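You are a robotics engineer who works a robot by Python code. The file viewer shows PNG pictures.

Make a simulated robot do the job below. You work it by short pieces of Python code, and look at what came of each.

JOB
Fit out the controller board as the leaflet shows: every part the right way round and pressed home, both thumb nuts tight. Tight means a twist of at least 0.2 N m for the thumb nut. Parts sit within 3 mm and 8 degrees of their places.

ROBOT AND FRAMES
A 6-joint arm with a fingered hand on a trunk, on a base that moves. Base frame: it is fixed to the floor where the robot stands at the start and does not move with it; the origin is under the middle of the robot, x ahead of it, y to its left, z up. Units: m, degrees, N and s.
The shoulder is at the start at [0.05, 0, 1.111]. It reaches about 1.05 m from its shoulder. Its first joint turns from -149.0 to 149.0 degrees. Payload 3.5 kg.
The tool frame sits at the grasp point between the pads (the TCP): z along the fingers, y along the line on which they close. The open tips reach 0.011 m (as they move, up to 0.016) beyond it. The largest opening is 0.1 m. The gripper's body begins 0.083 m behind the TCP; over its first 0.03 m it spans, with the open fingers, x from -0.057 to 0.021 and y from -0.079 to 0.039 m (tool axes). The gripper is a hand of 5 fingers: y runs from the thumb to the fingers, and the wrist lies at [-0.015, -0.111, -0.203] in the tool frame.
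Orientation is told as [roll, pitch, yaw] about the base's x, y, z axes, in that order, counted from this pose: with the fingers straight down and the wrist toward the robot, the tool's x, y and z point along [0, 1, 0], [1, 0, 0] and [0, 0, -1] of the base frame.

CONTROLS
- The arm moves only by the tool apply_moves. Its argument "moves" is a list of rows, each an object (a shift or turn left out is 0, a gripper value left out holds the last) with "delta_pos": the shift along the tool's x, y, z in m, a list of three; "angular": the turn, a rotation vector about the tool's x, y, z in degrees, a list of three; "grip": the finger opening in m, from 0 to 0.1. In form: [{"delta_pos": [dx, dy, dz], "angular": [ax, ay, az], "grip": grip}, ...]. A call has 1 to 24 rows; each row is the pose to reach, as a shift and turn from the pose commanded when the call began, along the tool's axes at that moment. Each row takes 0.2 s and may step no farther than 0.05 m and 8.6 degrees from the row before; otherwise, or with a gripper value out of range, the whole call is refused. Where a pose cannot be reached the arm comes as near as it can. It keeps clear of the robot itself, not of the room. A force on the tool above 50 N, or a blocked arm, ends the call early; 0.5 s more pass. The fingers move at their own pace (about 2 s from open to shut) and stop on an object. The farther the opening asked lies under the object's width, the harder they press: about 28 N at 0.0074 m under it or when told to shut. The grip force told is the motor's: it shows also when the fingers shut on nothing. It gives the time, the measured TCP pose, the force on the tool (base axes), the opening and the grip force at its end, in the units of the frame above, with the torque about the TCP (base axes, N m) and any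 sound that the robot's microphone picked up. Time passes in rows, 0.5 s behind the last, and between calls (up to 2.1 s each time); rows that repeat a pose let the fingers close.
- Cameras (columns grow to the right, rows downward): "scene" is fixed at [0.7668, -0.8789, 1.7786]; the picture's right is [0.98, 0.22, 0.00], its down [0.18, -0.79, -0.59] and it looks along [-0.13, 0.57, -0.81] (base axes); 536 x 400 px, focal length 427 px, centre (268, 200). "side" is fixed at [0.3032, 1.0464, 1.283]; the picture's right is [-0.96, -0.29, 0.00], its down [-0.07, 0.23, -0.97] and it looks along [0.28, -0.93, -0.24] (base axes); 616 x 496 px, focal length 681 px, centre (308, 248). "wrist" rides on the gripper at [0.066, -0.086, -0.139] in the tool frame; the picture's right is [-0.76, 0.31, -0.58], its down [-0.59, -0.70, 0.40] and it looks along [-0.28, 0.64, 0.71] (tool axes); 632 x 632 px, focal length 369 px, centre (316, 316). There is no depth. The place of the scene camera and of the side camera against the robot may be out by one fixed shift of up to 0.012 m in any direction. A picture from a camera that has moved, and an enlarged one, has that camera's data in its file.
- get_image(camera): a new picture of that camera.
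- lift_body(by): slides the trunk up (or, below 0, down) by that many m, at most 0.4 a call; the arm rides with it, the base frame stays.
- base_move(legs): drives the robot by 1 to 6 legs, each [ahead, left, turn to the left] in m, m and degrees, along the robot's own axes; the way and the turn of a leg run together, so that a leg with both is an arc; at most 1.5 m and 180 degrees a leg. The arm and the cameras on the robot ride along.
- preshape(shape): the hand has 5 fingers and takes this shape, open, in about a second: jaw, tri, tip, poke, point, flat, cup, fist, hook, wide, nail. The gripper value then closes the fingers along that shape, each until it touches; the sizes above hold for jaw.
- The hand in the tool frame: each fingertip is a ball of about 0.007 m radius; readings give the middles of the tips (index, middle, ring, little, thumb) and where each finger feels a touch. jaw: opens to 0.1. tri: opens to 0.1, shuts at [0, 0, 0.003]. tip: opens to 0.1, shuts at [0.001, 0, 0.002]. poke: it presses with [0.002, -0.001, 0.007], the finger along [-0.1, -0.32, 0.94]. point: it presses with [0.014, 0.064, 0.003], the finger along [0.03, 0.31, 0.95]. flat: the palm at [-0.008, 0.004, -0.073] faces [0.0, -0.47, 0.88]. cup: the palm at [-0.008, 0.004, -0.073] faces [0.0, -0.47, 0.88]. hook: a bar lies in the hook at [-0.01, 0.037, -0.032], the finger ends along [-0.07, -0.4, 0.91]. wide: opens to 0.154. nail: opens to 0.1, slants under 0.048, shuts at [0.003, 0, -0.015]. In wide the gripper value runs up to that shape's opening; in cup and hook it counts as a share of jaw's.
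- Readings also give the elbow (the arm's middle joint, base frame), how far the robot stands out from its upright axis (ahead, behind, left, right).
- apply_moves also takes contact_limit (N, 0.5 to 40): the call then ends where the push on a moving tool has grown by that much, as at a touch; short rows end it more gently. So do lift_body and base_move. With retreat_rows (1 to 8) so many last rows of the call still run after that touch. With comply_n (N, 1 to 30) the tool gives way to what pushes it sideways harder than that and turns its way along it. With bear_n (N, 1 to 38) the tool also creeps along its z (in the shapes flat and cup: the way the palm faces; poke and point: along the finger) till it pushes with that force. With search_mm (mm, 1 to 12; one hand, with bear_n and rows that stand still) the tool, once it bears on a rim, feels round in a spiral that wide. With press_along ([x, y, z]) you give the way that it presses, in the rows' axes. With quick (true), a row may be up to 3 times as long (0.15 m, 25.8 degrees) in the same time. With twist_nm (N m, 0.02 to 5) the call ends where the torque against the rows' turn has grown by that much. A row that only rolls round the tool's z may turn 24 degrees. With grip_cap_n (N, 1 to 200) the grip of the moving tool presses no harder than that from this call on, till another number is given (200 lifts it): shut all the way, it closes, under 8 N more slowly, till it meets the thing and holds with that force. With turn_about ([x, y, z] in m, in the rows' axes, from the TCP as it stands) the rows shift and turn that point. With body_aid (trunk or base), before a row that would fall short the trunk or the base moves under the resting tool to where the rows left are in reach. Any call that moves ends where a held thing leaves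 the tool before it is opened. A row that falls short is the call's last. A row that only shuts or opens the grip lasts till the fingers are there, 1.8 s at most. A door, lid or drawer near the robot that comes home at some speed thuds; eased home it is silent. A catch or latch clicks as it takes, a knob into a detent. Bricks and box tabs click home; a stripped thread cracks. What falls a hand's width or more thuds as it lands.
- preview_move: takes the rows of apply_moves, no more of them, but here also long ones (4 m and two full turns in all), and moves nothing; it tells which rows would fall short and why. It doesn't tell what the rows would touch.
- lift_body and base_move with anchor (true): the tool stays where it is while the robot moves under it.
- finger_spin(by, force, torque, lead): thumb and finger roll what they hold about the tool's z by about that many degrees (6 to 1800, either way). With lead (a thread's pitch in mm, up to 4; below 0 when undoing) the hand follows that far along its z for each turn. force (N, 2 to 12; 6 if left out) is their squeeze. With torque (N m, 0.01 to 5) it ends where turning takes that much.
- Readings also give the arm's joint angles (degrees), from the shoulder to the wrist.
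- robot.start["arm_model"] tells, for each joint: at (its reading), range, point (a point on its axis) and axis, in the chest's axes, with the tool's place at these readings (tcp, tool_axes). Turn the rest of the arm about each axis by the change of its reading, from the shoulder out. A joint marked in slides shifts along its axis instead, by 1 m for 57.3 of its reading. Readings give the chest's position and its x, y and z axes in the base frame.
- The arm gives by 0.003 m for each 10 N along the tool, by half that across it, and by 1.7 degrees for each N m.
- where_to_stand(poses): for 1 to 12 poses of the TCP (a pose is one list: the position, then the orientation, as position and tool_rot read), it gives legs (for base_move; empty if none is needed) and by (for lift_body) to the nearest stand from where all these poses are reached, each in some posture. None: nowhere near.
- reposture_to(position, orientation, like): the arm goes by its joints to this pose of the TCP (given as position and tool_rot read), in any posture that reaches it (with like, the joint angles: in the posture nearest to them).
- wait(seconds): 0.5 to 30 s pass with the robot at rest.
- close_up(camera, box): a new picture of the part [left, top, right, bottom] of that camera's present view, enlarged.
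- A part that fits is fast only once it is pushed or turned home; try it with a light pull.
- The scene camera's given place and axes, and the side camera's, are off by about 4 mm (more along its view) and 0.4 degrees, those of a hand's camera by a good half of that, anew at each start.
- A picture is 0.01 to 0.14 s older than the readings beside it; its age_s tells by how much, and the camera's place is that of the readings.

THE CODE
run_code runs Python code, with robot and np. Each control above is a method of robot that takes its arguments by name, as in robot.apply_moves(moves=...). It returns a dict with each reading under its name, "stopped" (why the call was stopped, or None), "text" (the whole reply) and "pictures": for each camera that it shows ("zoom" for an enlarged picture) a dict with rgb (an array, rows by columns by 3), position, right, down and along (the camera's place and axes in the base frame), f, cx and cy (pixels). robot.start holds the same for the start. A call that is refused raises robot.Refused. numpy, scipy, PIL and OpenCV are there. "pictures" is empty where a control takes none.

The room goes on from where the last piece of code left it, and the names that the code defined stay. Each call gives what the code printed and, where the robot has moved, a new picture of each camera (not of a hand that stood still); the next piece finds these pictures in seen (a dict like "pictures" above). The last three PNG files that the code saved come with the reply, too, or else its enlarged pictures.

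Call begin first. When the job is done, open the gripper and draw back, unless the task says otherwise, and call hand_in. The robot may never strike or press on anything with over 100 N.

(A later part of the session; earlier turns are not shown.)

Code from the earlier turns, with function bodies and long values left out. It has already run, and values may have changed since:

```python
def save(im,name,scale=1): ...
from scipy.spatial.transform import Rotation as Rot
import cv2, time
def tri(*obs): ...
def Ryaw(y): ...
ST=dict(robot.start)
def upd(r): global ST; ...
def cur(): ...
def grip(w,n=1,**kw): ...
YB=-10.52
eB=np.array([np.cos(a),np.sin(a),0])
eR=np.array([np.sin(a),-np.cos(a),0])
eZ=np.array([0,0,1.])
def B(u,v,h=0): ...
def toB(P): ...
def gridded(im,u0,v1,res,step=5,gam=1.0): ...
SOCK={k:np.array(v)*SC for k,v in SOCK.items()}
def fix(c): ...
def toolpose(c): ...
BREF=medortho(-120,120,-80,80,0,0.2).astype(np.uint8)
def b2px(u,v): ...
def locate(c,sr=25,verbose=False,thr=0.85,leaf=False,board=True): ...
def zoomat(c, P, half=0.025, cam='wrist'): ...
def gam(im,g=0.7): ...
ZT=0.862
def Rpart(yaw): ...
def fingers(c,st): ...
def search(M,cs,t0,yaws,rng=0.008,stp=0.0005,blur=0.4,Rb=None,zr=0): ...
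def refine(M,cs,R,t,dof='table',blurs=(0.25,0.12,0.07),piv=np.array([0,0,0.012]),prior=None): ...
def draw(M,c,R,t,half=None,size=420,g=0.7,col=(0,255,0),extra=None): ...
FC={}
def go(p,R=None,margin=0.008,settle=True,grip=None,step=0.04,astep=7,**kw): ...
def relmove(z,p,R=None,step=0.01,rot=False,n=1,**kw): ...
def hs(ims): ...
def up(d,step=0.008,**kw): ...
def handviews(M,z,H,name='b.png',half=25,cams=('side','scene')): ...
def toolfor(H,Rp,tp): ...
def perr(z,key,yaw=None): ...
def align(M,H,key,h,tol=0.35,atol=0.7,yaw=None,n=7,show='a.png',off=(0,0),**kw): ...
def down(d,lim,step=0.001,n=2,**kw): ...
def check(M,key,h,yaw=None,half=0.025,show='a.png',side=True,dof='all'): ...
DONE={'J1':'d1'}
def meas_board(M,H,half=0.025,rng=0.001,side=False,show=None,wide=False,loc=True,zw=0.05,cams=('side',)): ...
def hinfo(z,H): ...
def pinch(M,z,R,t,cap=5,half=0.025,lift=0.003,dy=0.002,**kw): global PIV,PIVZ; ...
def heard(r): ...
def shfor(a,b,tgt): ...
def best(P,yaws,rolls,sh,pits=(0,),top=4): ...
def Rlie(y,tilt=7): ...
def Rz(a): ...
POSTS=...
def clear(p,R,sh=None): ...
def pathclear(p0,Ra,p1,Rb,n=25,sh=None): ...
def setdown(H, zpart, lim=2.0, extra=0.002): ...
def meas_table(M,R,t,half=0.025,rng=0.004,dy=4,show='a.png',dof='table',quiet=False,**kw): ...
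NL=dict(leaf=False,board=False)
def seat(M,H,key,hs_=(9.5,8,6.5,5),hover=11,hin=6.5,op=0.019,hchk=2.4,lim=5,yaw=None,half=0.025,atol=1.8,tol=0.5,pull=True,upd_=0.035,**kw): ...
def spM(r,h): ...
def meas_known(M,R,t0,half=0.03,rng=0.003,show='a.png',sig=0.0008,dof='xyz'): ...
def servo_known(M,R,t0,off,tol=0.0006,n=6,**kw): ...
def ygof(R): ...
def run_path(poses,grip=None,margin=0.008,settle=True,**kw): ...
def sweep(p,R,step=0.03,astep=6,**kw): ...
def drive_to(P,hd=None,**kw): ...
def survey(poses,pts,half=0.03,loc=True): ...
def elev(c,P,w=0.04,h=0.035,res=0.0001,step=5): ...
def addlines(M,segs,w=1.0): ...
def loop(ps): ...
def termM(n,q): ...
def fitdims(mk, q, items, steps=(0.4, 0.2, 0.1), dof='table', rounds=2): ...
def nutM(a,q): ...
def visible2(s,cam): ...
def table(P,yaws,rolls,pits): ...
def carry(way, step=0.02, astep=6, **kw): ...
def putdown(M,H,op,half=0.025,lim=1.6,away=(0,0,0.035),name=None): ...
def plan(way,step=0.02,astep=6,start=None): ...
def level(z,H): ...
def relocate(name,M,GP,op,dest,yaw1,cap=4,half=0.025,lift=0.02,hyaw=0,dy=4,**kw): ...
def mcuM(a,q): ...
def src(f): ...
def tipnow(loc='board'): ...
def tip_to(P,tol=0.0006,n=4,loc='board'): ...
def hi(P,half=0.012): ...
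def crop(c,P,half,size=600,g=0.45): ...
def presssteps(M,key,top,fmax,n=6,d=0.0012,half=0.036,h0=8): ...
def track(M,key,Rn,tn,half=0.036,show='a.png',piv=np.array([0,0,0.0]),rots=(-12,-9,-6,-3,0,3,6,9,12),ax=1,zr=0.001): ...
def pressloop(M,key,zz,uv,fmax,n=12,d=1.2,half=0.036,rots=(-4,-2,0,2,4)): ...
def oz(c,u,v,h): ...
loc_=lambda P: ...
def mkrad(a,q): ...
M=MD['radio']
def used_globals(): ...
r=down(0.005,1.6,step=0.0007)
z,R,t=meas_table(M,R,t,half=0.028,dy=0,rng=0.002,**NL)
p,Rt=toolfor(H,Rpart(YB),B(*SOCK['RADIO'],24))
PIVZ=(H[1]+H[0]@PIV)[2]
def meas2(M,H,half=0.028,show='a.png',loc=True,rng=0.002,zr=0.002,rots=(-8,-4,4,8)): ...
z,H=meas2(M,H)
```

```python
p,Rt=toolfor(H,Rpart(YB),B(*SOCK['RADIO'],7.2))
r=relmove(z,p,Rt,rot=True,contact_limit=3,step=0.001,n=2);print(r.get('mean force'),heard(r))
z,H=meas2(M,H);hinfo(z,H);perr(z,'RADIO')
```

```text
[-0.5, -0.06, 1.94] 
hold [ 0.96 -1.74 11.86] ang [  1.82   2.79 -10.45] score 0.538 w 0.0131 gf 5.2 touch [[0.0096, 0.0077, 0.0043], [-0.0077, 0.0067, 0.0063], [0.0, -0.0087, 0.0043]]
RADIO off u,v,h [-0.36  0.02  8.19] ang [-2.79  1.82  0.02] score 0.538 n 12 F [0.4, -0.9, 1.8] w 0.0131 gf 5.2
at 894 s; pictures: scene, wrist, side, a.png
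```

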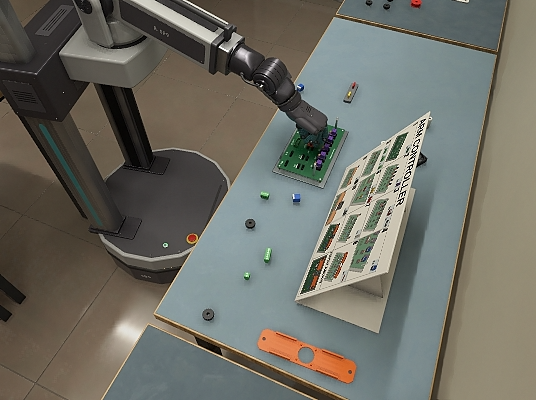

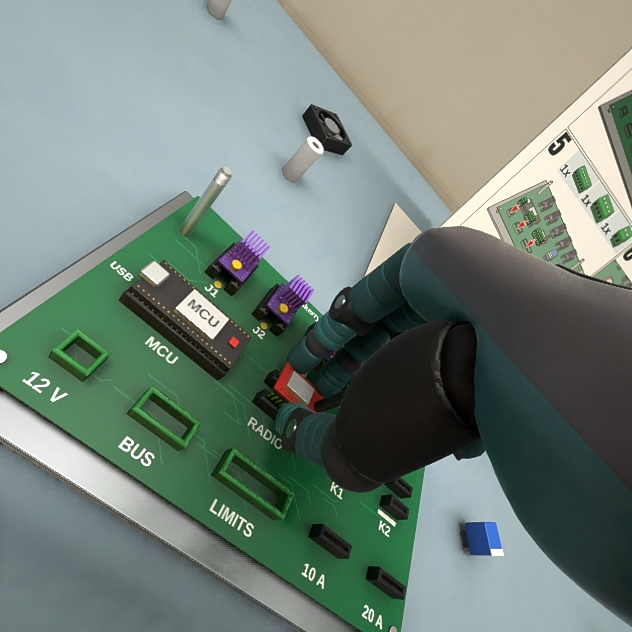

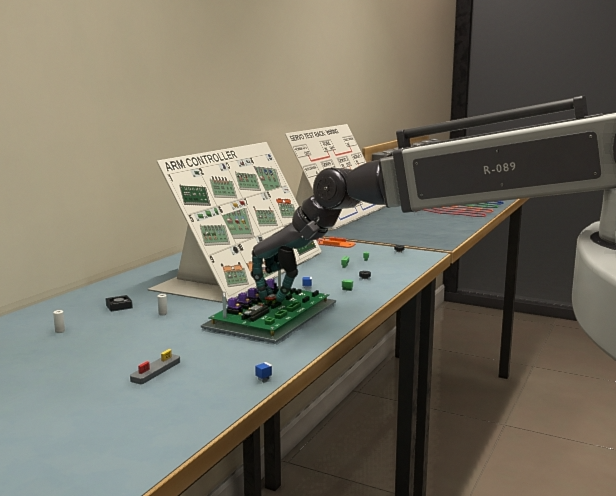

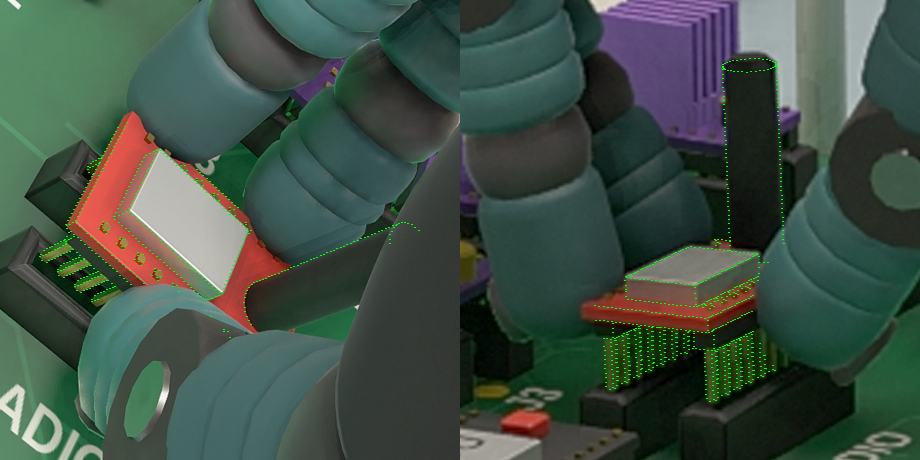

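```python
for i in range(3):
    b,an=perr(z,'RADIO');p,Rt=toolpose(z)
    r=relmove(z,p+(-eR*b[0]*0.5-eB*b[1]*0.5-eZ*1.0)/1000,contact_limit=4,step=0.001,n=2);print(r.get('mean force'),heard(r))
    z,H=meas2(M,H,rng=0.001,zr=0.001,rots=(-4,4));hinfo(z,H);b,an=perr(z,'RADIO')
    if r['stopped'] or r['mean force'][2]>4.5 or abs(an).max()>6 or b[2]<7: break
```

```text
RADIO off u,v,h [-0.36  0.02  8.19] ang [-2.79  1.82  0.02] score 0.538 n 12 F [0.4, -0.9, 1.8] w 0.0131 gf 5.2
[-0.35, -0.55, 2.95] 
hold [ 0.49 -1.79 11.21] ang [ 2.61  2.45 -9.43] score 0.536 w 0.0133 gf 4.6 touch [[0.0092, 0.0083, 0.002], [-0.0074, 0.0072, 0.005], [-0.0007, -0.0092, 0.0041]]
RADIO off u,v,h [-0.31  0.02  8.05] ang [-2.47  2.59  1.03] score 0.536 n 12 F [0.6, -1.8, 2.9] w 0.0133 gf 4.6
RADIO off u,v,h [-0.31  0.02  8.05] ang [-2.47  2.59  1.03] score 0.536 n 12 F [0.6, -1.8, 2.9] w 0.0133 gf 4.6
[0.6, -0.2, 3.33] 
hold [ 0.8  -1.11 10.63] ang [ 4.03  0.31 -9.39] score 0.54 w 0.0137 gf 4.5 touch [[0.0093, 0.0082, 0.003], [-0.0087, 0.0068, 0.0037], [-0.0005, -0.0083, 0.0022]]
RADIO off u,v,h [-0.38 -0.06  7.75] ang [-0.35  4.03  1.12] score 0.54 n 12 F [0.7, -0.3, 3.6] w 0.0137 gf 4.5
RADIO off u,v,h [-0.38 -0.06  7.75] ang [-0.35  4.03  1.12] score 0.54 n 12 F [0.7, -0.3, 3.6] w 0.0137 gf 4.5
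[0.36, -0.62, 3.65] 
hold [ 0.37 -1.24 10.37] ang [ 2.59  0.31 -9.41] score 0.538 w 0.0137 gf 4.9 touch [[0.0101, 0.009, 0.0027], [-0.0082, 0.0072, 0.0042], [-0.0002, -0.0088, 0.0035]]
RADIO off u,v,h [-0.35 -0.03  7.68] ang [-0.33  2.59  1.1 ] score 0.538 n 12 F [-0.1, -0.5, 3.7] w 0.0137 gf 4.9
at 897 s; pictures: scene, wrist, side, a.png
```

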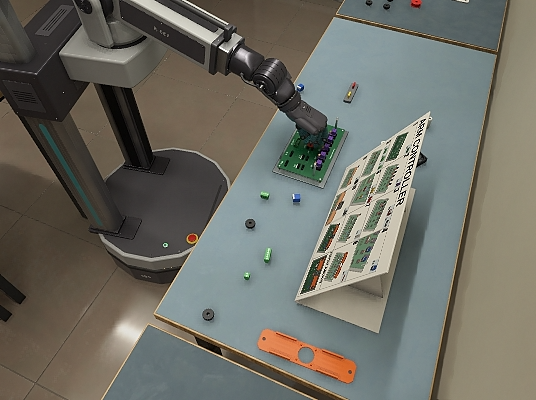

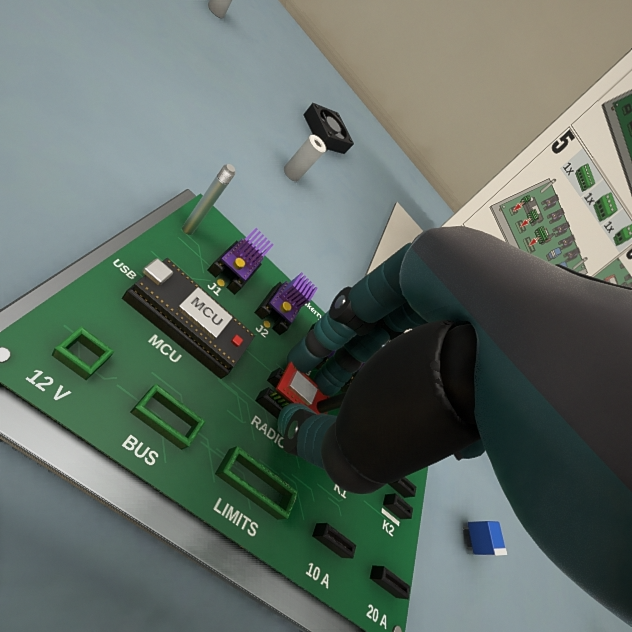

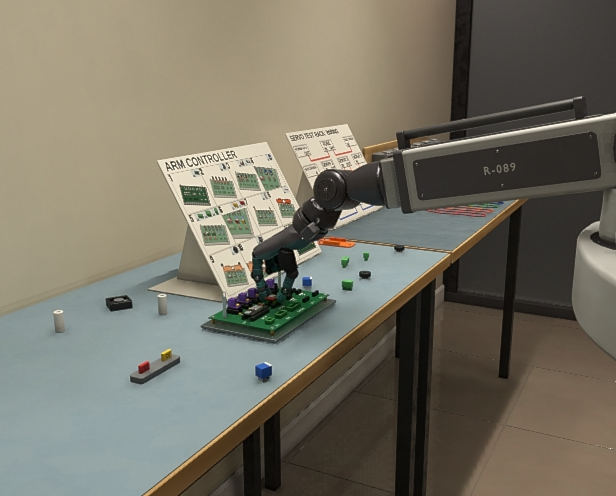

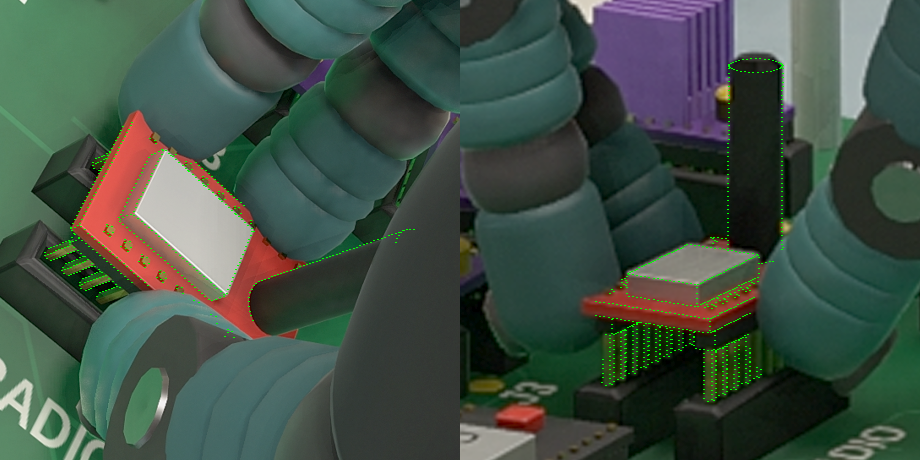

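```python
grip(0.0,2,grip_cap_n=9)
z,H=meas2(M,H,rng=0.001,zr=0.001,rots=(-4,4));hinfo(z,H);b,an=perr(z,'RADIO')
for i in range(4):
    p,Rt=toolpose(z)
    if toB(p)[2]<16.6 or abs(an).max()>6 or b[2]<6: break
    r=relmove(z,p+(-eR*b[0]*0.6-eB*b[1]*0.5-eZ*0.9)/1000,contact_limit=5,step=0.001,n=2);print(r.get('mean force'),heard(r))
    z,H=meas2(M,H,rng=0.001,zr=0.001,rots=(-4,4));hinfo(z,H);b,an=perr(z,'RADIO');print('tcp',toB(toolpose(z)[0]).round(2))
    if r['stopped'] or r['mean force'][2]>10: break
```

```text
hold [ 0.28 -1.25 10.26] ang [ 0.74  0.23 -9.38] score 0.53 w 0.0122 gf 8.9 touch [[0.0089, 0.008, 0.0026], [-0.0097, 0.0067, 0.0041], [-0.0004, -0.0098, 0.0022]]
RADIO off u,v,h [-0.35 -0.02  7.71] ang [-0.23  0.74  1.14] score 0.53 n 12 F [-0.5, -1.2, 3.8] w 0.0122 gf 8.9
[-0.25, -0.06, 3.33] 
hold [ 0.43 -1.47 10.22] ang [ 2.63  0.75 -9.38] score 0.534 w 0.0121 gf 9.3 touch [[0.0083, 0.0081, 0.0028], [-0.009, 0.0067, 0.0031], [-0.0007, -0.0095, 0.003]]
RADIO off u,v,h [-0.33  0.01  7.58] ang [-0.78  2.62  1.12] score 0.534 n 12 F [0.2, 0.7, 4.0] w 0.0121 gf 9.3
tcp [-2.45 -3.06 17.87]
[0.31, -0.61, 3.77] 
hold [ 0.77 -1.11  9.11] ang [ 7.43 -0.44 -9.52] score 0.539 w 0.0121 gf 8.8 touch [[0.0094, 0.008, 0.0025], [-0.0089, 0.0079, 0.0028], [-0.0012, -0.0088, 0.0032]]
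RADIO off u,v,h [-0.32  0.02  7.52] ang [0.38 7.43 1.03] score 0.539 n 12 F [-0.4, -0.7, 3.5] w 0.0121 gf 8.8
tcp [-2.03 -3.32 16.7 ]
at 900 s; pictures: scene, wrist, side, a.png
```

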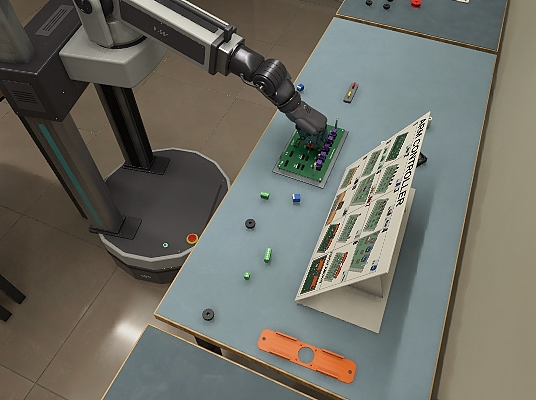

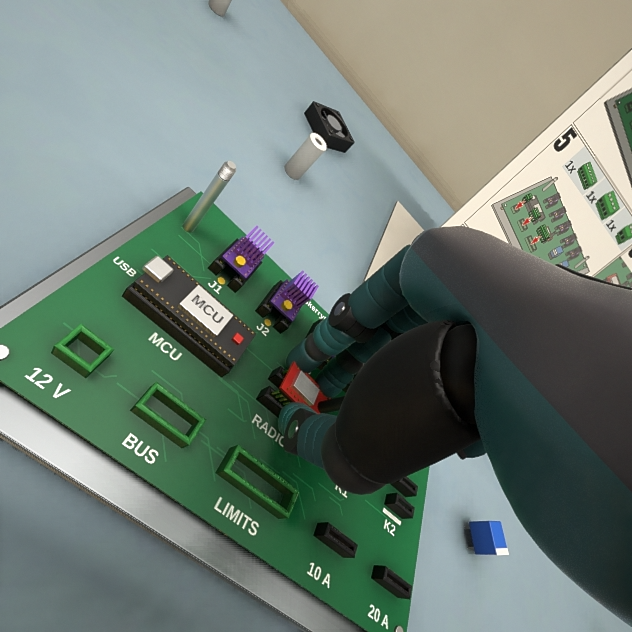

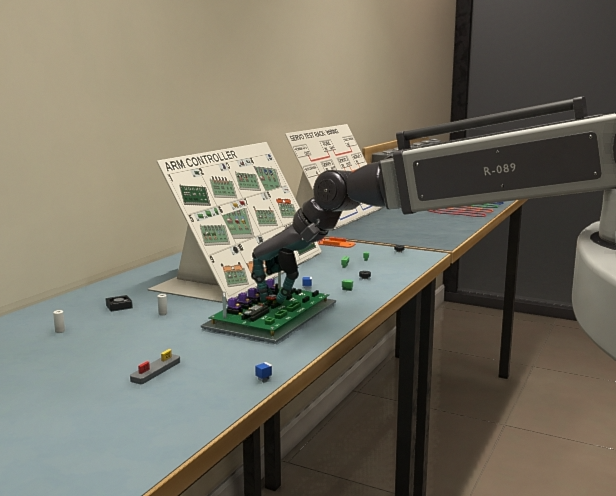

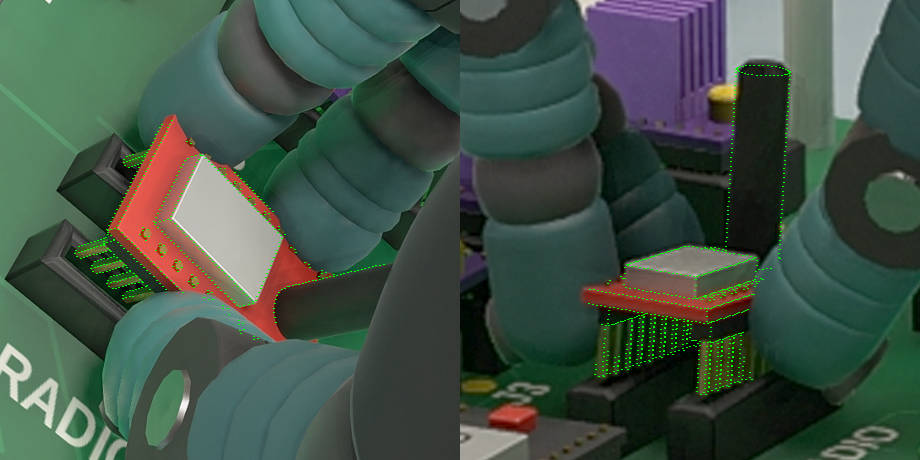

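```python
up(0.0012,0.001)
r=grip(0.026,2);print(r.get('touch'),heard(r))
zz=track(M,'RADIO',*z['part'],half=0.028,rots=(-8,-4,0,4,8),show='b.png')
r=up(0.012,0.004,contact_limit=3);print(r['stopped'])
r=up(0.045,0.008,contact_limit=3);print(r['stopped'],heard(r))
zz=track(M,'RADIO',*zz['part'],half=0.028,rots=(-8,-4,0,4,8))
```

```text
None 
RADIO off u,v,h [-0.43 -0.05  7.52] ang [0.36 9.07 1.19] score 0.512 n 11 F [-0.2, 0.2, 0.5] w 0.0237 gf 0.1
None
None 
RADIO off u,v,h [-0.39 -0.    7.43] ang [0.16 9.09 1.24] score 0.533 n 15 F [0.2, -0.7, 0.8] w 0.0237 gf 0.0
at 906 s; pictures: scene, wrist, side, b.png, a.png
```

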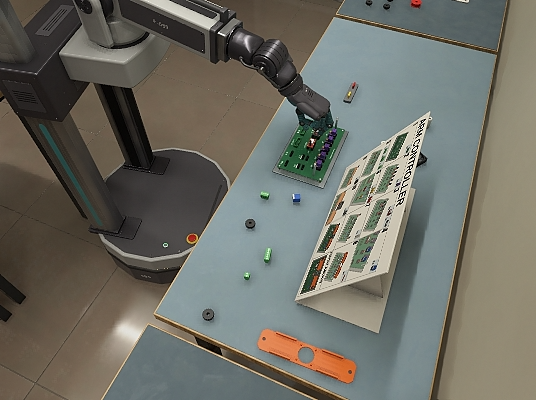

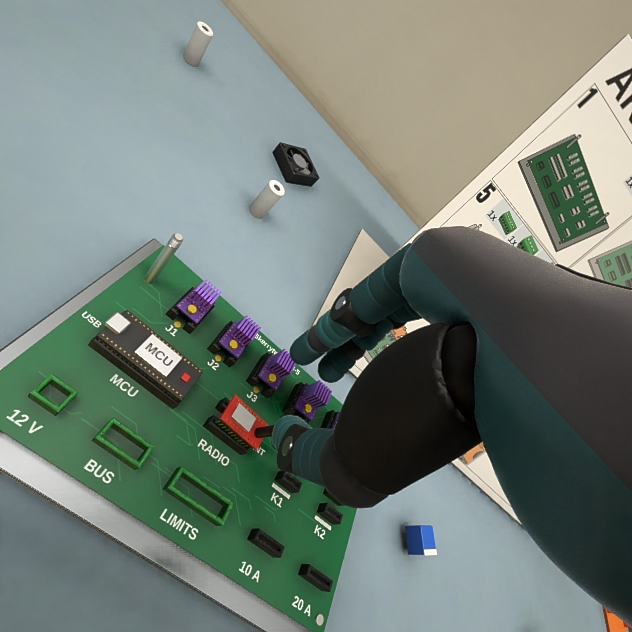

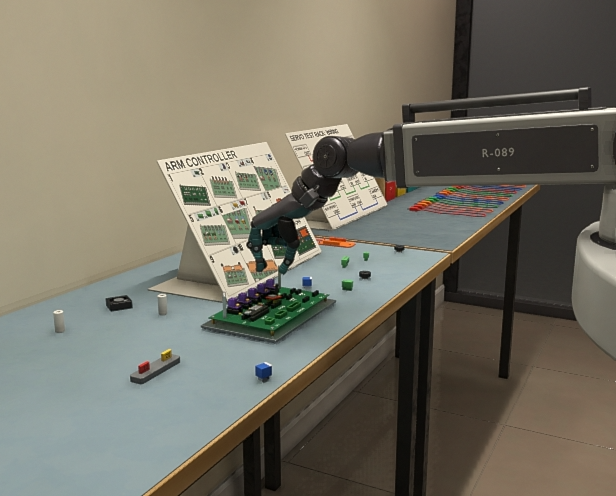

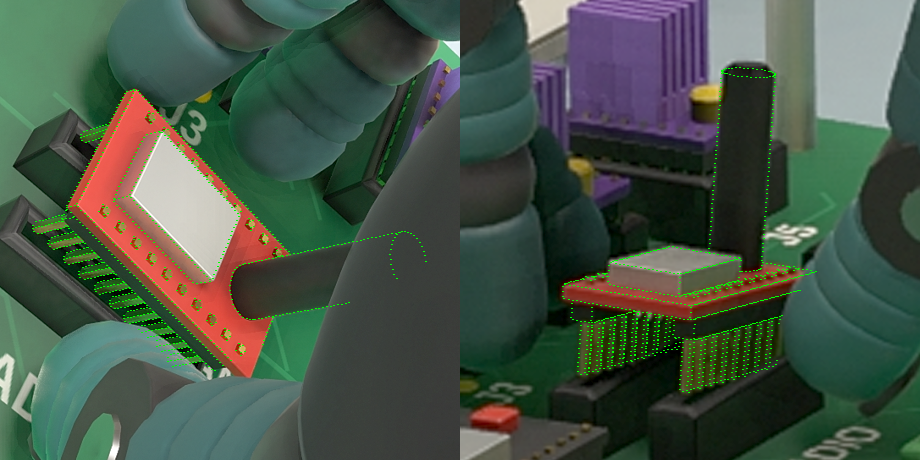

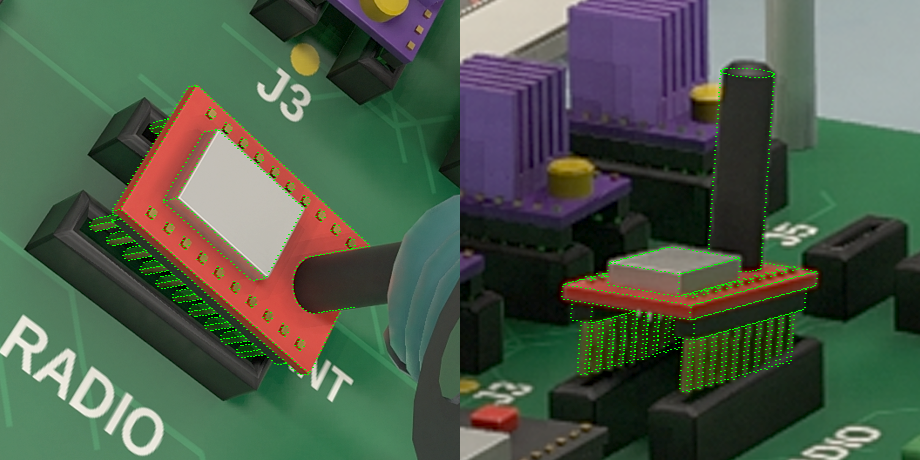

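```python
up(0.01)
r=upd(robot.preshape(shape='poke'));print(r['fingertips'][0])
c,tp=tip_to(B(-4,-4,45),n=2,tol=0.001)
c,tp=tip_to(B(-3.5,-4,30),n=2,tol=0.001)
c,tp=tip_to(B(-3.0,-4,22.5))
def pressloop(M,key,zz,uv,fmax,n=12,d=1.2,half=0.036,rots=(-4,-2,0,2,4),amax=7):
    c,tp=tipnow();a0=abs(Rot.from_matrix(Rpart(YB).T@zz['part'][0]).as_rotvec(degrees=True)).max()
    for i in range(n):
        p,Rt=toolpose(c);b=toB(tp);F=ST.get('mean force',ST['wrist_force'])[2]
        g=0.6 if F<1 else 0.3
        e=np.clip(np.array(uv)-b[:2],-1.2,1.2)*g
        r=relmove(c,p+(eR*e[0]+eB*e[1]-eZ*d)/1000,contact_limit=8,n=2)
        c,tp=tipnow();print('  tip',toB(tp).round(2),r.get('mean force'),[x for x in ST.get('touch',[]) if x],heard(r))
        zz=track(M,key,*zz['part'],rots=rots,half=half,zr=0.002)
        a=abs(Rot.from_matrix(Rpart(YB).T@zz['part'][0]).as_rotvec(degrees=True)).max()
        if r['stopped'] or heard(r) or (a>amax and a>a0+0.7) or r['mean force'][2]>fmax: break
        a0=min(a0,a)
    return zz
zz=pressloop(M,'RADIO',zz,(-3.0,-4),11,n=9,d=1.0,half=0.028,rots=(-12,-8,-4,0,4))
```

```text
[0.0016, 0.0047, 0.0014]
tip [-5.12 -2.75 46.75] n 16
tip [-3.42 -2.54 30.1 ] n 13
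tip [-3.42 -4.17 23.06] n 13
  tip [-3.08 -3.5  21.09] [-0.16, -0.22, 0.2] [] 
RADIO off u,v,h [-0.35  0.06  7.36] ang [0.21 9.02 1.3 ] score 0.433 n 13 F [0.1, 0.2, 0.5] w 0.0 gf 0.2
  tip [-2.94 -3.75 20.32] [-0.08, -0.25, -0.15] [[0.0041, 0.0055, 0.0075]] 
RADIO off u,v,h [-0.38  0.06  7.34] ang [0.19 9.14 1.37] score 0.431 n 13 F [-0.1, -0.8, 1.1] w 0.0 gf 0.0
  tip [-3.63 -4.4  19.38] [0.04, 0.39, 0.48] [[0.0049, 0.0058, 0.008]] 
RADIO off u,v,h [-0.4   0.05  7.34] ang [0.05 5.1  1.41] score 0.433 n 12 F [0.0, 0.4, 0.1] w 0.0 gf 0.2
  tip [-3.   -4.42 19.2 ] [0.29, 0.04, 1.99] [[0.0046, 0.0048, 0.0079]] 
RADIO off u,v,h [-0.34  0.11  7.41] ang [0.51 5.09 1.13] score 0.442 n 13 F [1.3, 0.1, 2.7] w 0.0 gf 0.1
  tip [-3.27 -5.21 18.63] [1.09, 1.08, 5.6] [[0.0048, 0.005, 0.0086]] 
RADIO off u,v,h [-0.28  0.1   7.11] ang [-0.27  3.5   1.05] score 0.438 n 12 F [1.9, 1.5, 4.6] w 0.0 gf 0.0
  tip [-3.24 -5.36 18.63] [1.37, 1.52, 5.8] [[0.0051, 0.0053, 0.0081]] 
RADIO off u,v,h [-0.35  0.06  7.1 ] ang [-0.46  2.92  1.09] score 0.452 n 12 F [1.1, 2.3, 6.1] w 0.0 gf 0.1
  tip [-2.41 -4.32 17.9 ] [0.7, 1.43, 6.21] [[0.0058, 0.0049, 0.0083]] 
RADIO off u,v,h [-0.08  0.12  6.56] ang [-3.94  3.97 -0.54] score 0.455 n 13 F [1.0, 1.4, 5.9] w 0.0 gf 0.0
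  tip [-2.6  -3.83 17.32] [1.21, 1.22, 7.8] [[0.005, 0.0049, 0.008]] 
RADIO off u,v,h [0.01 0.12 6.16] ang [-6.16  3.61 -0.88] score 0.45 n 12 F [1.2, 2.1, 8.2] w 0.0 gf 0.2
  tip [-4.46 -2.85 16.72] [1.73, 2.29, 8.59] [[0.0052, 0.0048, 0.0086]] 
RADIO off u,v,h [0.09 0.08 5.98] ang [-6.36 -1.92 -0.3 ] score 0.433 n 13 F [1.1, 2.9, 9.5] w 0.0 gf 0.2
at 919 s; pictures: scene, wrist, side, a.png
```

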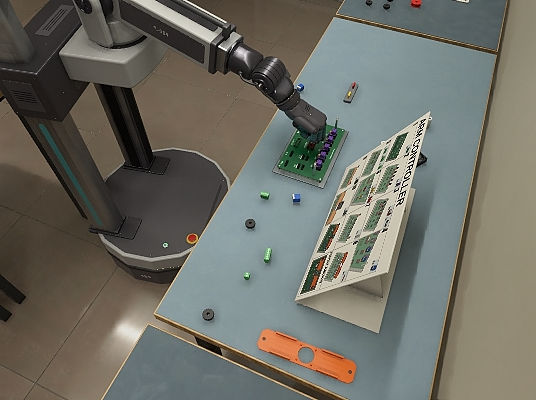

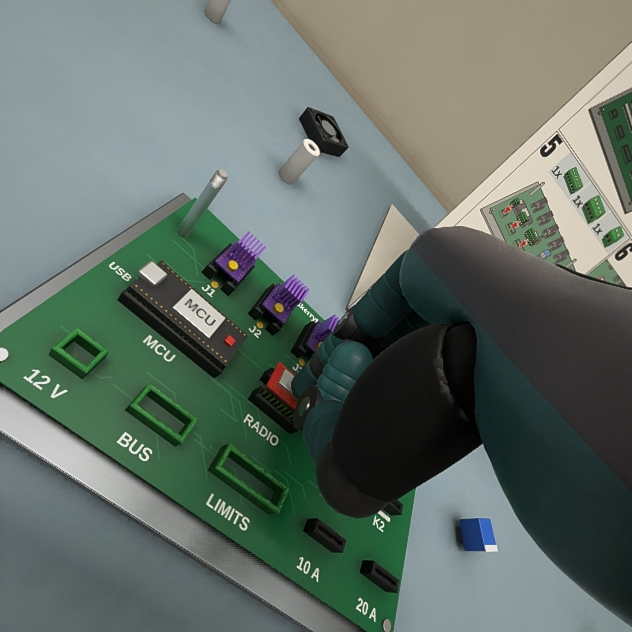

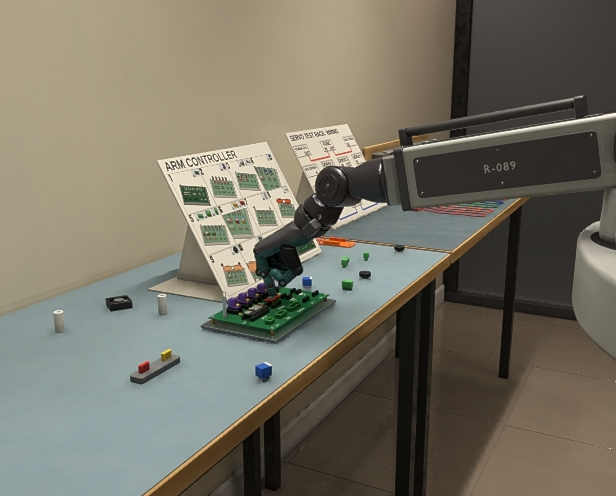

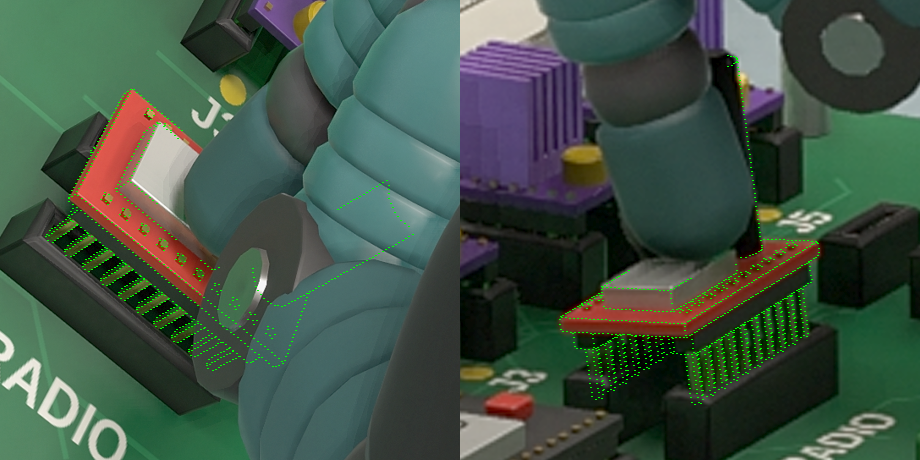

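```python
zz=pressloop(M,'RADIO',zz,(-3.2,-6.0),16,n=8,d=1.0,half=0.028,rots=(-4,0,4),amax=8)
```

```text
tip [-3.99 -3.09 16.36] [1.61, 3.45, 8.67] [[0.0049, 0.0049, 0.008]] 
RADIO off u,v,h [0.33 0.12 5.53] ang [-5.58 -1.08 -0.15] score 0.417 n 12 F [1.7, 3.3, 8.7] w 0.0 gf 0.1
  tip [-4.09 -3.   15.81] [2.27, 3.97, 10.94] [[0.0056, 0.0044, 0.0072]] 
RADIO off u,v,h [0.43 0.06 4.98] ang [-6.76 -1.87 -0.19] score 0.395 n 13 F [1.3, 5.0, 11.3] w 0.0 gf 0.1
  tip [-4.16 -2.81 15.57] [2.49, 4.92, 12.15] [[0.0048, 0.0059, 0.0078]] 
RADIO off u,v,h [0.4  0.02 4.92] ang [-7.   -2.34 -0.09] score 0.398 n 13 F [1.9, 4.3, 12.6] w 0.0 gf 0.1
  tip [-4.62 -3.5  14.87] [3.68, 5.96, 14.53] [[0.0047, 0.0062, 0.0074]] 
RADIO off u,v,h [ 0.43 -0.01  4.31] ang [-6.6  -4.68  0.19] score 0.358 n 13 F [4.2, 5.9, 14.0] w 0.0 gf 0.0
  tip [-3.84 -3.87 12.96] [2.57, 4.01, 12.65] [[0.0046, 0.0057, 0.0078]] heard: snap
RADIO off u,v,h [0.28 0.06 1.85] ang [-0.48 -0.82  0.14] score 0.281 n 13 F [2.7, 3.7, 12.8] w 0.0 gf 0.0
at 923 s; pictures: scene, wrist, side, a.png
```

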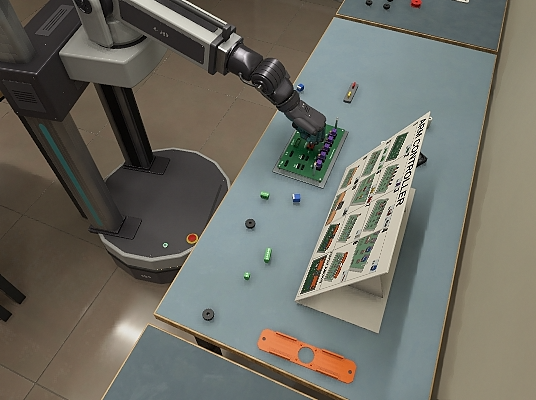

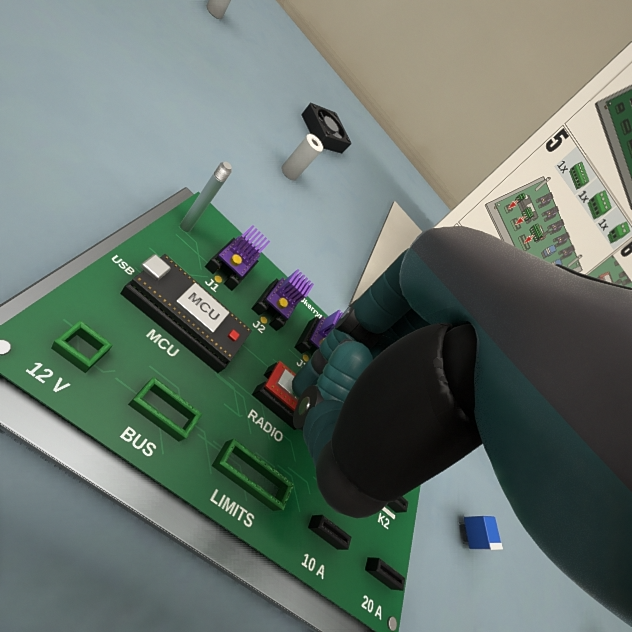

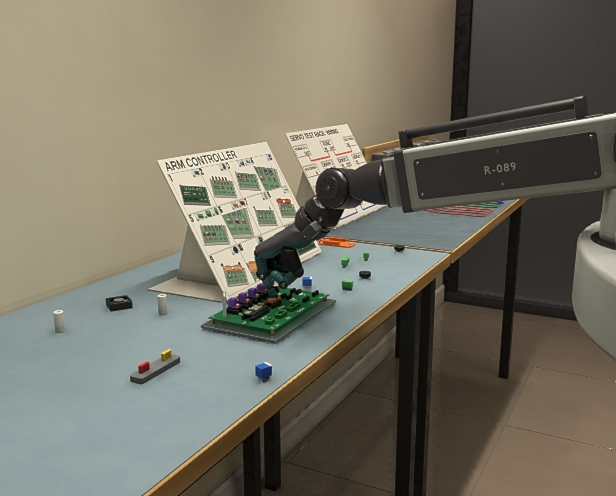

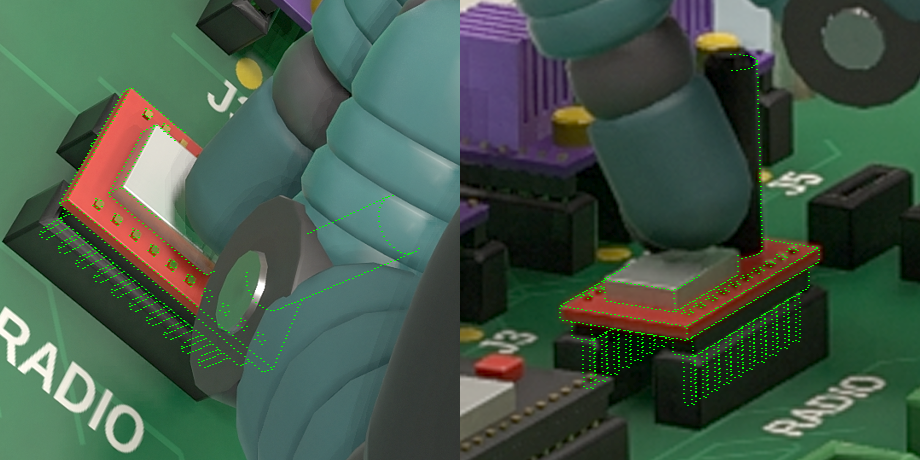

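```python
p,Rt=cur();go(p+[0,0,0.007]-eR*0.0015,step=0.002,margin=0.002)
up(0.05)
go(B(25,-20,70),Ryaw(-10.5))
zz=check(M,'RADIO',2.4,half=0.028,show='b.png');DONE['RADIO']=zz['part']
POSTS['ant']=(B(8,-4,0),0.8822+0.0345,0.003)
upd(robot.preshape(shape='tip'));grip(0.032,3)
P2=np.array([0.70,-0.217,ZT+0.002]);PV={}
ps=[(P2+[0.01,-0.03,0.07],Ryaw(-10)),(P2+[-0.02,-0.02,0.07],Ryaw(-60)),(P2+[0.03,0.01,0.07],Ryaw(40))]
for pp in ps: print(clear(*pp))
survey(ps,{'r2':P2},half=0.026)
save(hs([gam(q['rgb'],0.7) for q in PV['r2']]),'a.png')
```

```text
RADIO off u,v,h [ 0.26 -0.09  1.91] ang [-0.93 -0.47  0.3 ] score 0.437 n 15 F [-0.4, -0.3, -0.4] w 0.0 gf 0.0
{'leaf': 0.0767, 'il': 22, 'wall': 0.3659, 'iw': 15, 'table': 0.077, 'post': (0.0983, 'S2', 22)}
{'leaf': 0.1086, 'il': 22, 'wall': 0.4065, 'iw': 0, 'table': 0.077, 'post': (0.084, 'S2', 12)}
{'leaf': 0.0566, 'il': 17, 'wall': 0.3313, 'iw': 17, 'table': 0.077, 'post': (0.047, 'S2', 22)}
Traceback (most recent call last):
  File "code145", line 10, in <module>
    survey(ps,{'r2':P2},half=0.026)
    ~~~~~~^^^^^^^^^^^^^^^^^^^^^^^^^
  File "code77", line 7, in survey
    sweep(p,R)
    ~~~~~^^^^^
  File "code75", line 36, in sweep
    return run_path([at((i+1)/n) for i in range(n)],**kw)
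  File "code75", line 9, in run_path
    if m<margin: raise Halt('clearance %s at %s'%(c,p))
                 ^^^^^^^^^^^^^^^^^^^^^^^^^^^^^^^^^^^^^^
Halt: clearance {'leaf': 0.0965, 'il': 22, 'wall': 0.3856, 'iw': 15, 'table': 0.0845, 'post': (0.003, 'S2', 22)} at [ 0.7102 -0.133   0.9417]
at 930 s; pictures: scene, wrist, side, b.png
```

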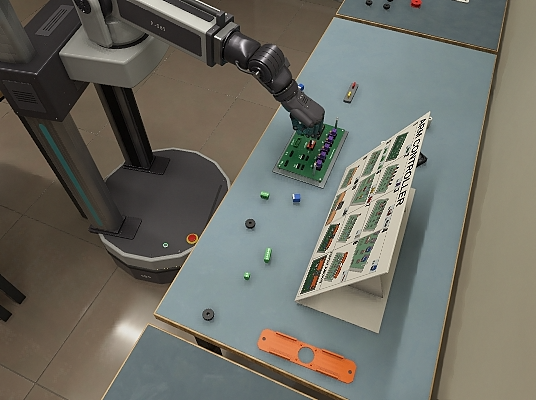

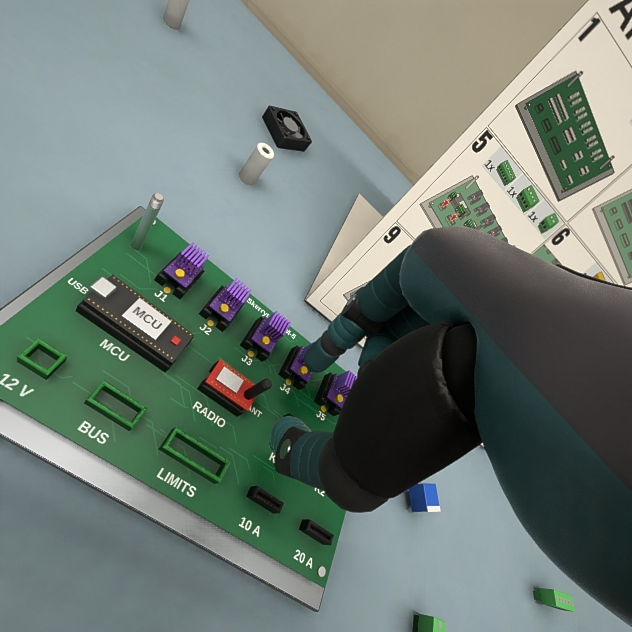

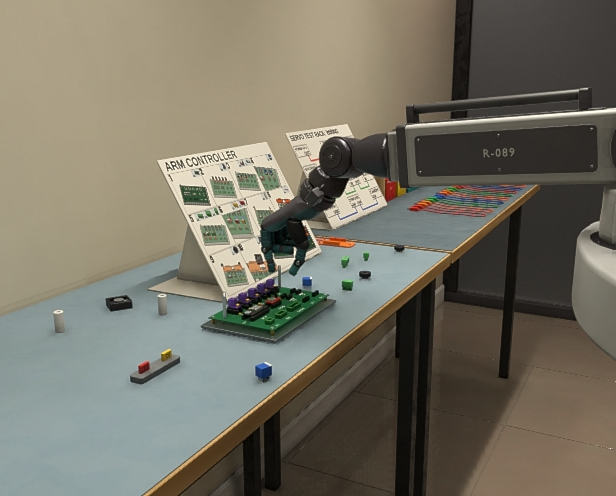

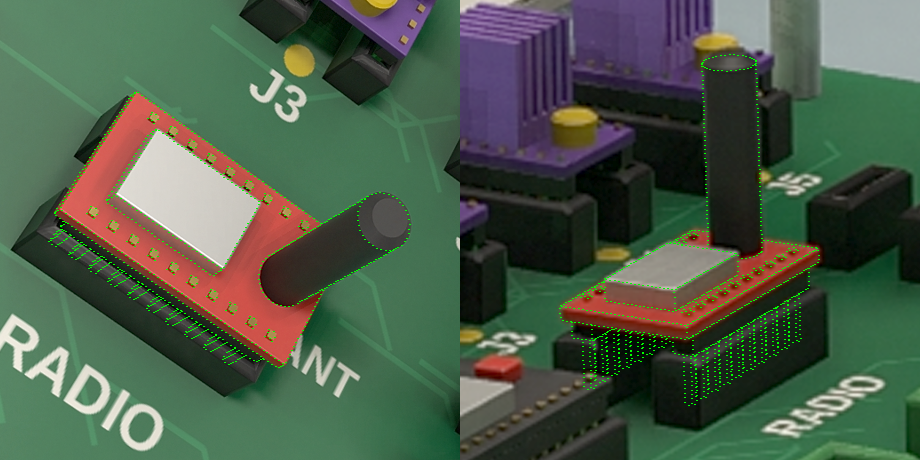

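```python
up(0.02)
drive_to((0.01,0.02))
sweep(P2+[0.0,-0.02,0.105],Ryaw(-10))
PV={}
survey(ps,{'r2':P2},half=0.026)
save(hs([gam(q['rgb'],0.7) for q in PV['r2']]),'a.png')
```

```text
base [0.0089, 0.0161, 0.8] [-0.8095  0.034 ] None tcp [-0.1748  0.0858  0.1051] 
locate n 16 16 res 0.023 rot [0.0127 0.0451 0.0846] mm [ 0.239   0.103  -0.0602]
locate n 26 26 res 0.028 rot [-0.0297 -0.0028  0.0192] mm [-0.1651  1.245  -0.7635]
locate n 26 26 res 0.027 rot [-0.0435  0.1634  0.0264] mm [-0.0113  0.4732 -0.1204]
at 942 s; pictures: scene, wrist, side, a.png
```

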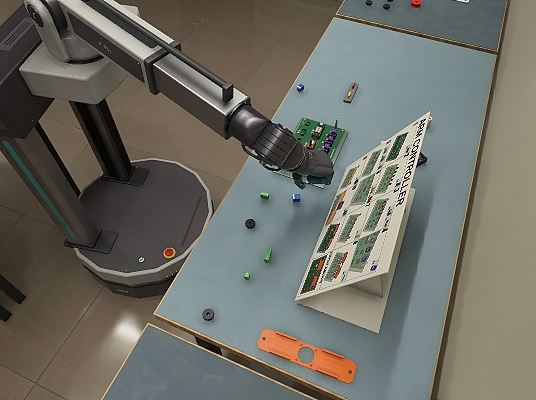

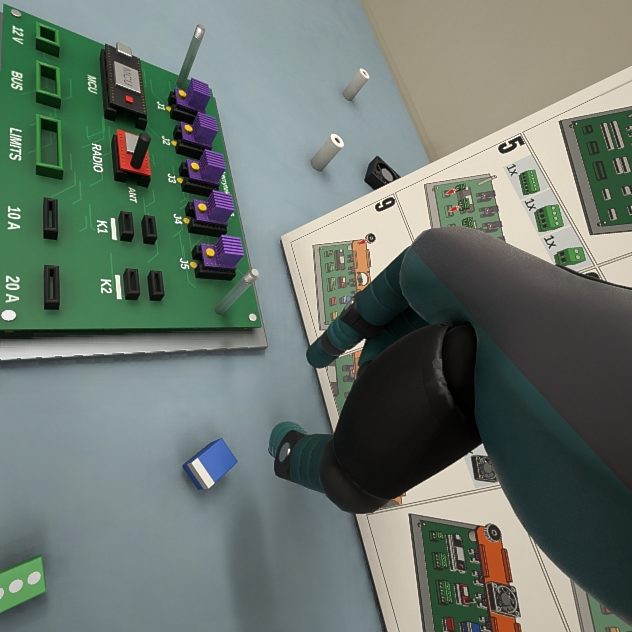

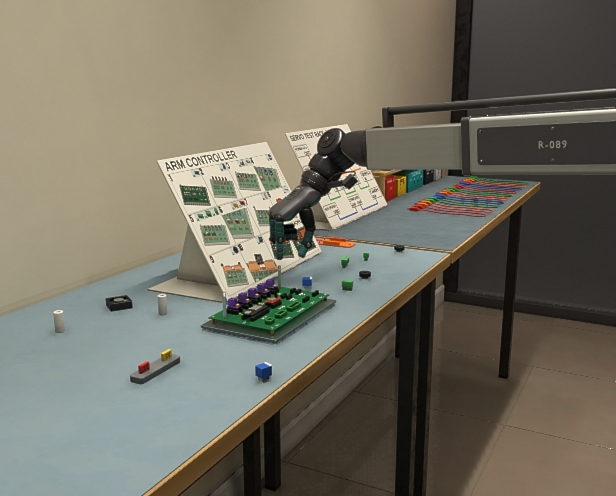

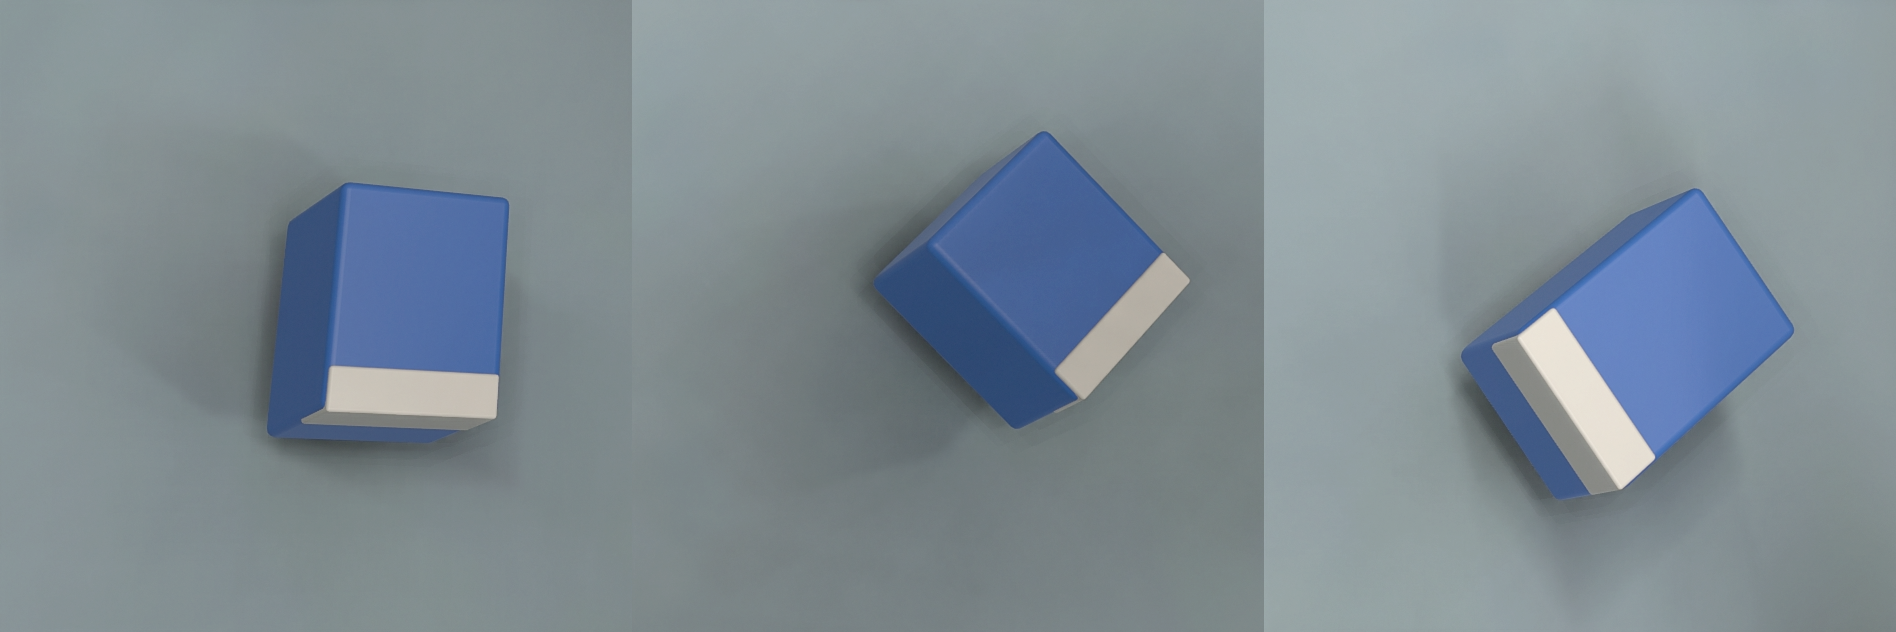

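```python
VV=PV['r2']
for q in VV: q['caps']=[]
cor={'backL':[(347,184),(932-632,244),(1697-1264,189)],'backR':[(508,200),(1044-632,131),(1794-1264,329)],'frontL':[(326,410),(1083-632,399),(1518-1264,336)],'frontR':[(496,417),(1189-632,281),(1620-1264,489)],
 'botFL':[(268,434),(1017-632,428),(1461-1264,355)],'strL':[(330,366),(1056-632,371),(1554-1264,308)]}
PP={}
for k,v in cor.items():
    P,e=tri(*[(c,u,w) for c,(u,w) in zip(VV,v)]);PP[k]=P;print(k,P,(P[2]-ZT)*1000,e*1000)
vv=(PP['backL']+PP['backR']-PP['frontL']-PP['frontR'])/2;print('len',np.linalg.norm(vv),'wid',np.linalg.norm(PP['backL']-PP['backR']),'yaw',np.degrees(np.arctan2(vv[1],vv[0])))
Pc=(PP['backL']+PP['backR']+PP['frontL']+PP['frontR'])/4
a=zoomat(FC['side'],Pc-[0,0,0.01],0.02,'side');P1=np.array([0.63,0.224,ZT+0.01]);b=zoomat(FC['side'],P1,0.02,'side');c=zoomat(FC['scene'],P1,0.02,'scene')
save(hs([crop(a,Pc-[0,0,0.01],20,500,0.7),crop(b,P1,20,500,0.7),crop(c,P1,30,500,0.7)]),'a.png')
x0,y0=b2px(30,14);x1,y1=b2px(100,-56)
save(gridded(cv2.resize(BREF[int(y0):int(y1),int(x0):int(x1)],None,fx=2.5,fy=2.5,interpolation=cv2.INTER_CUBIC),30,14,0.08,5,0.6),'b.png')
```

```text
backL [ 0.7056 -0.2107  0.8835] 21.49071638197897 [0.0659 0.0757 0.1008]
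backR [ 0.7098 -0.2248  0.8832] 21.152994209678756 [0.0724 0.0379 0.0616]
frontL [ 0.6877 -0.2158  0.8836] 21.580233531980685 [0.0545 0.0552 0.0139]
frontR [ 0.6916 -0.2299  0.8834] 21.44803290494024 [0.0553 0.0332 0.0267]
botFL [ 0.6879 -0.2157  0.8685] 6.509664117029024 [0.0985 0.0887 0.0309]
strL [ 0.691  -0.2149  0.8836] 21.637817268719385 [0.087  0.0387 0.0557]
len 0.018807639590041263 wid 0.014684888668006577 yaw 15.792521197803168
at 942 s; pictures: a.png, b.png
```

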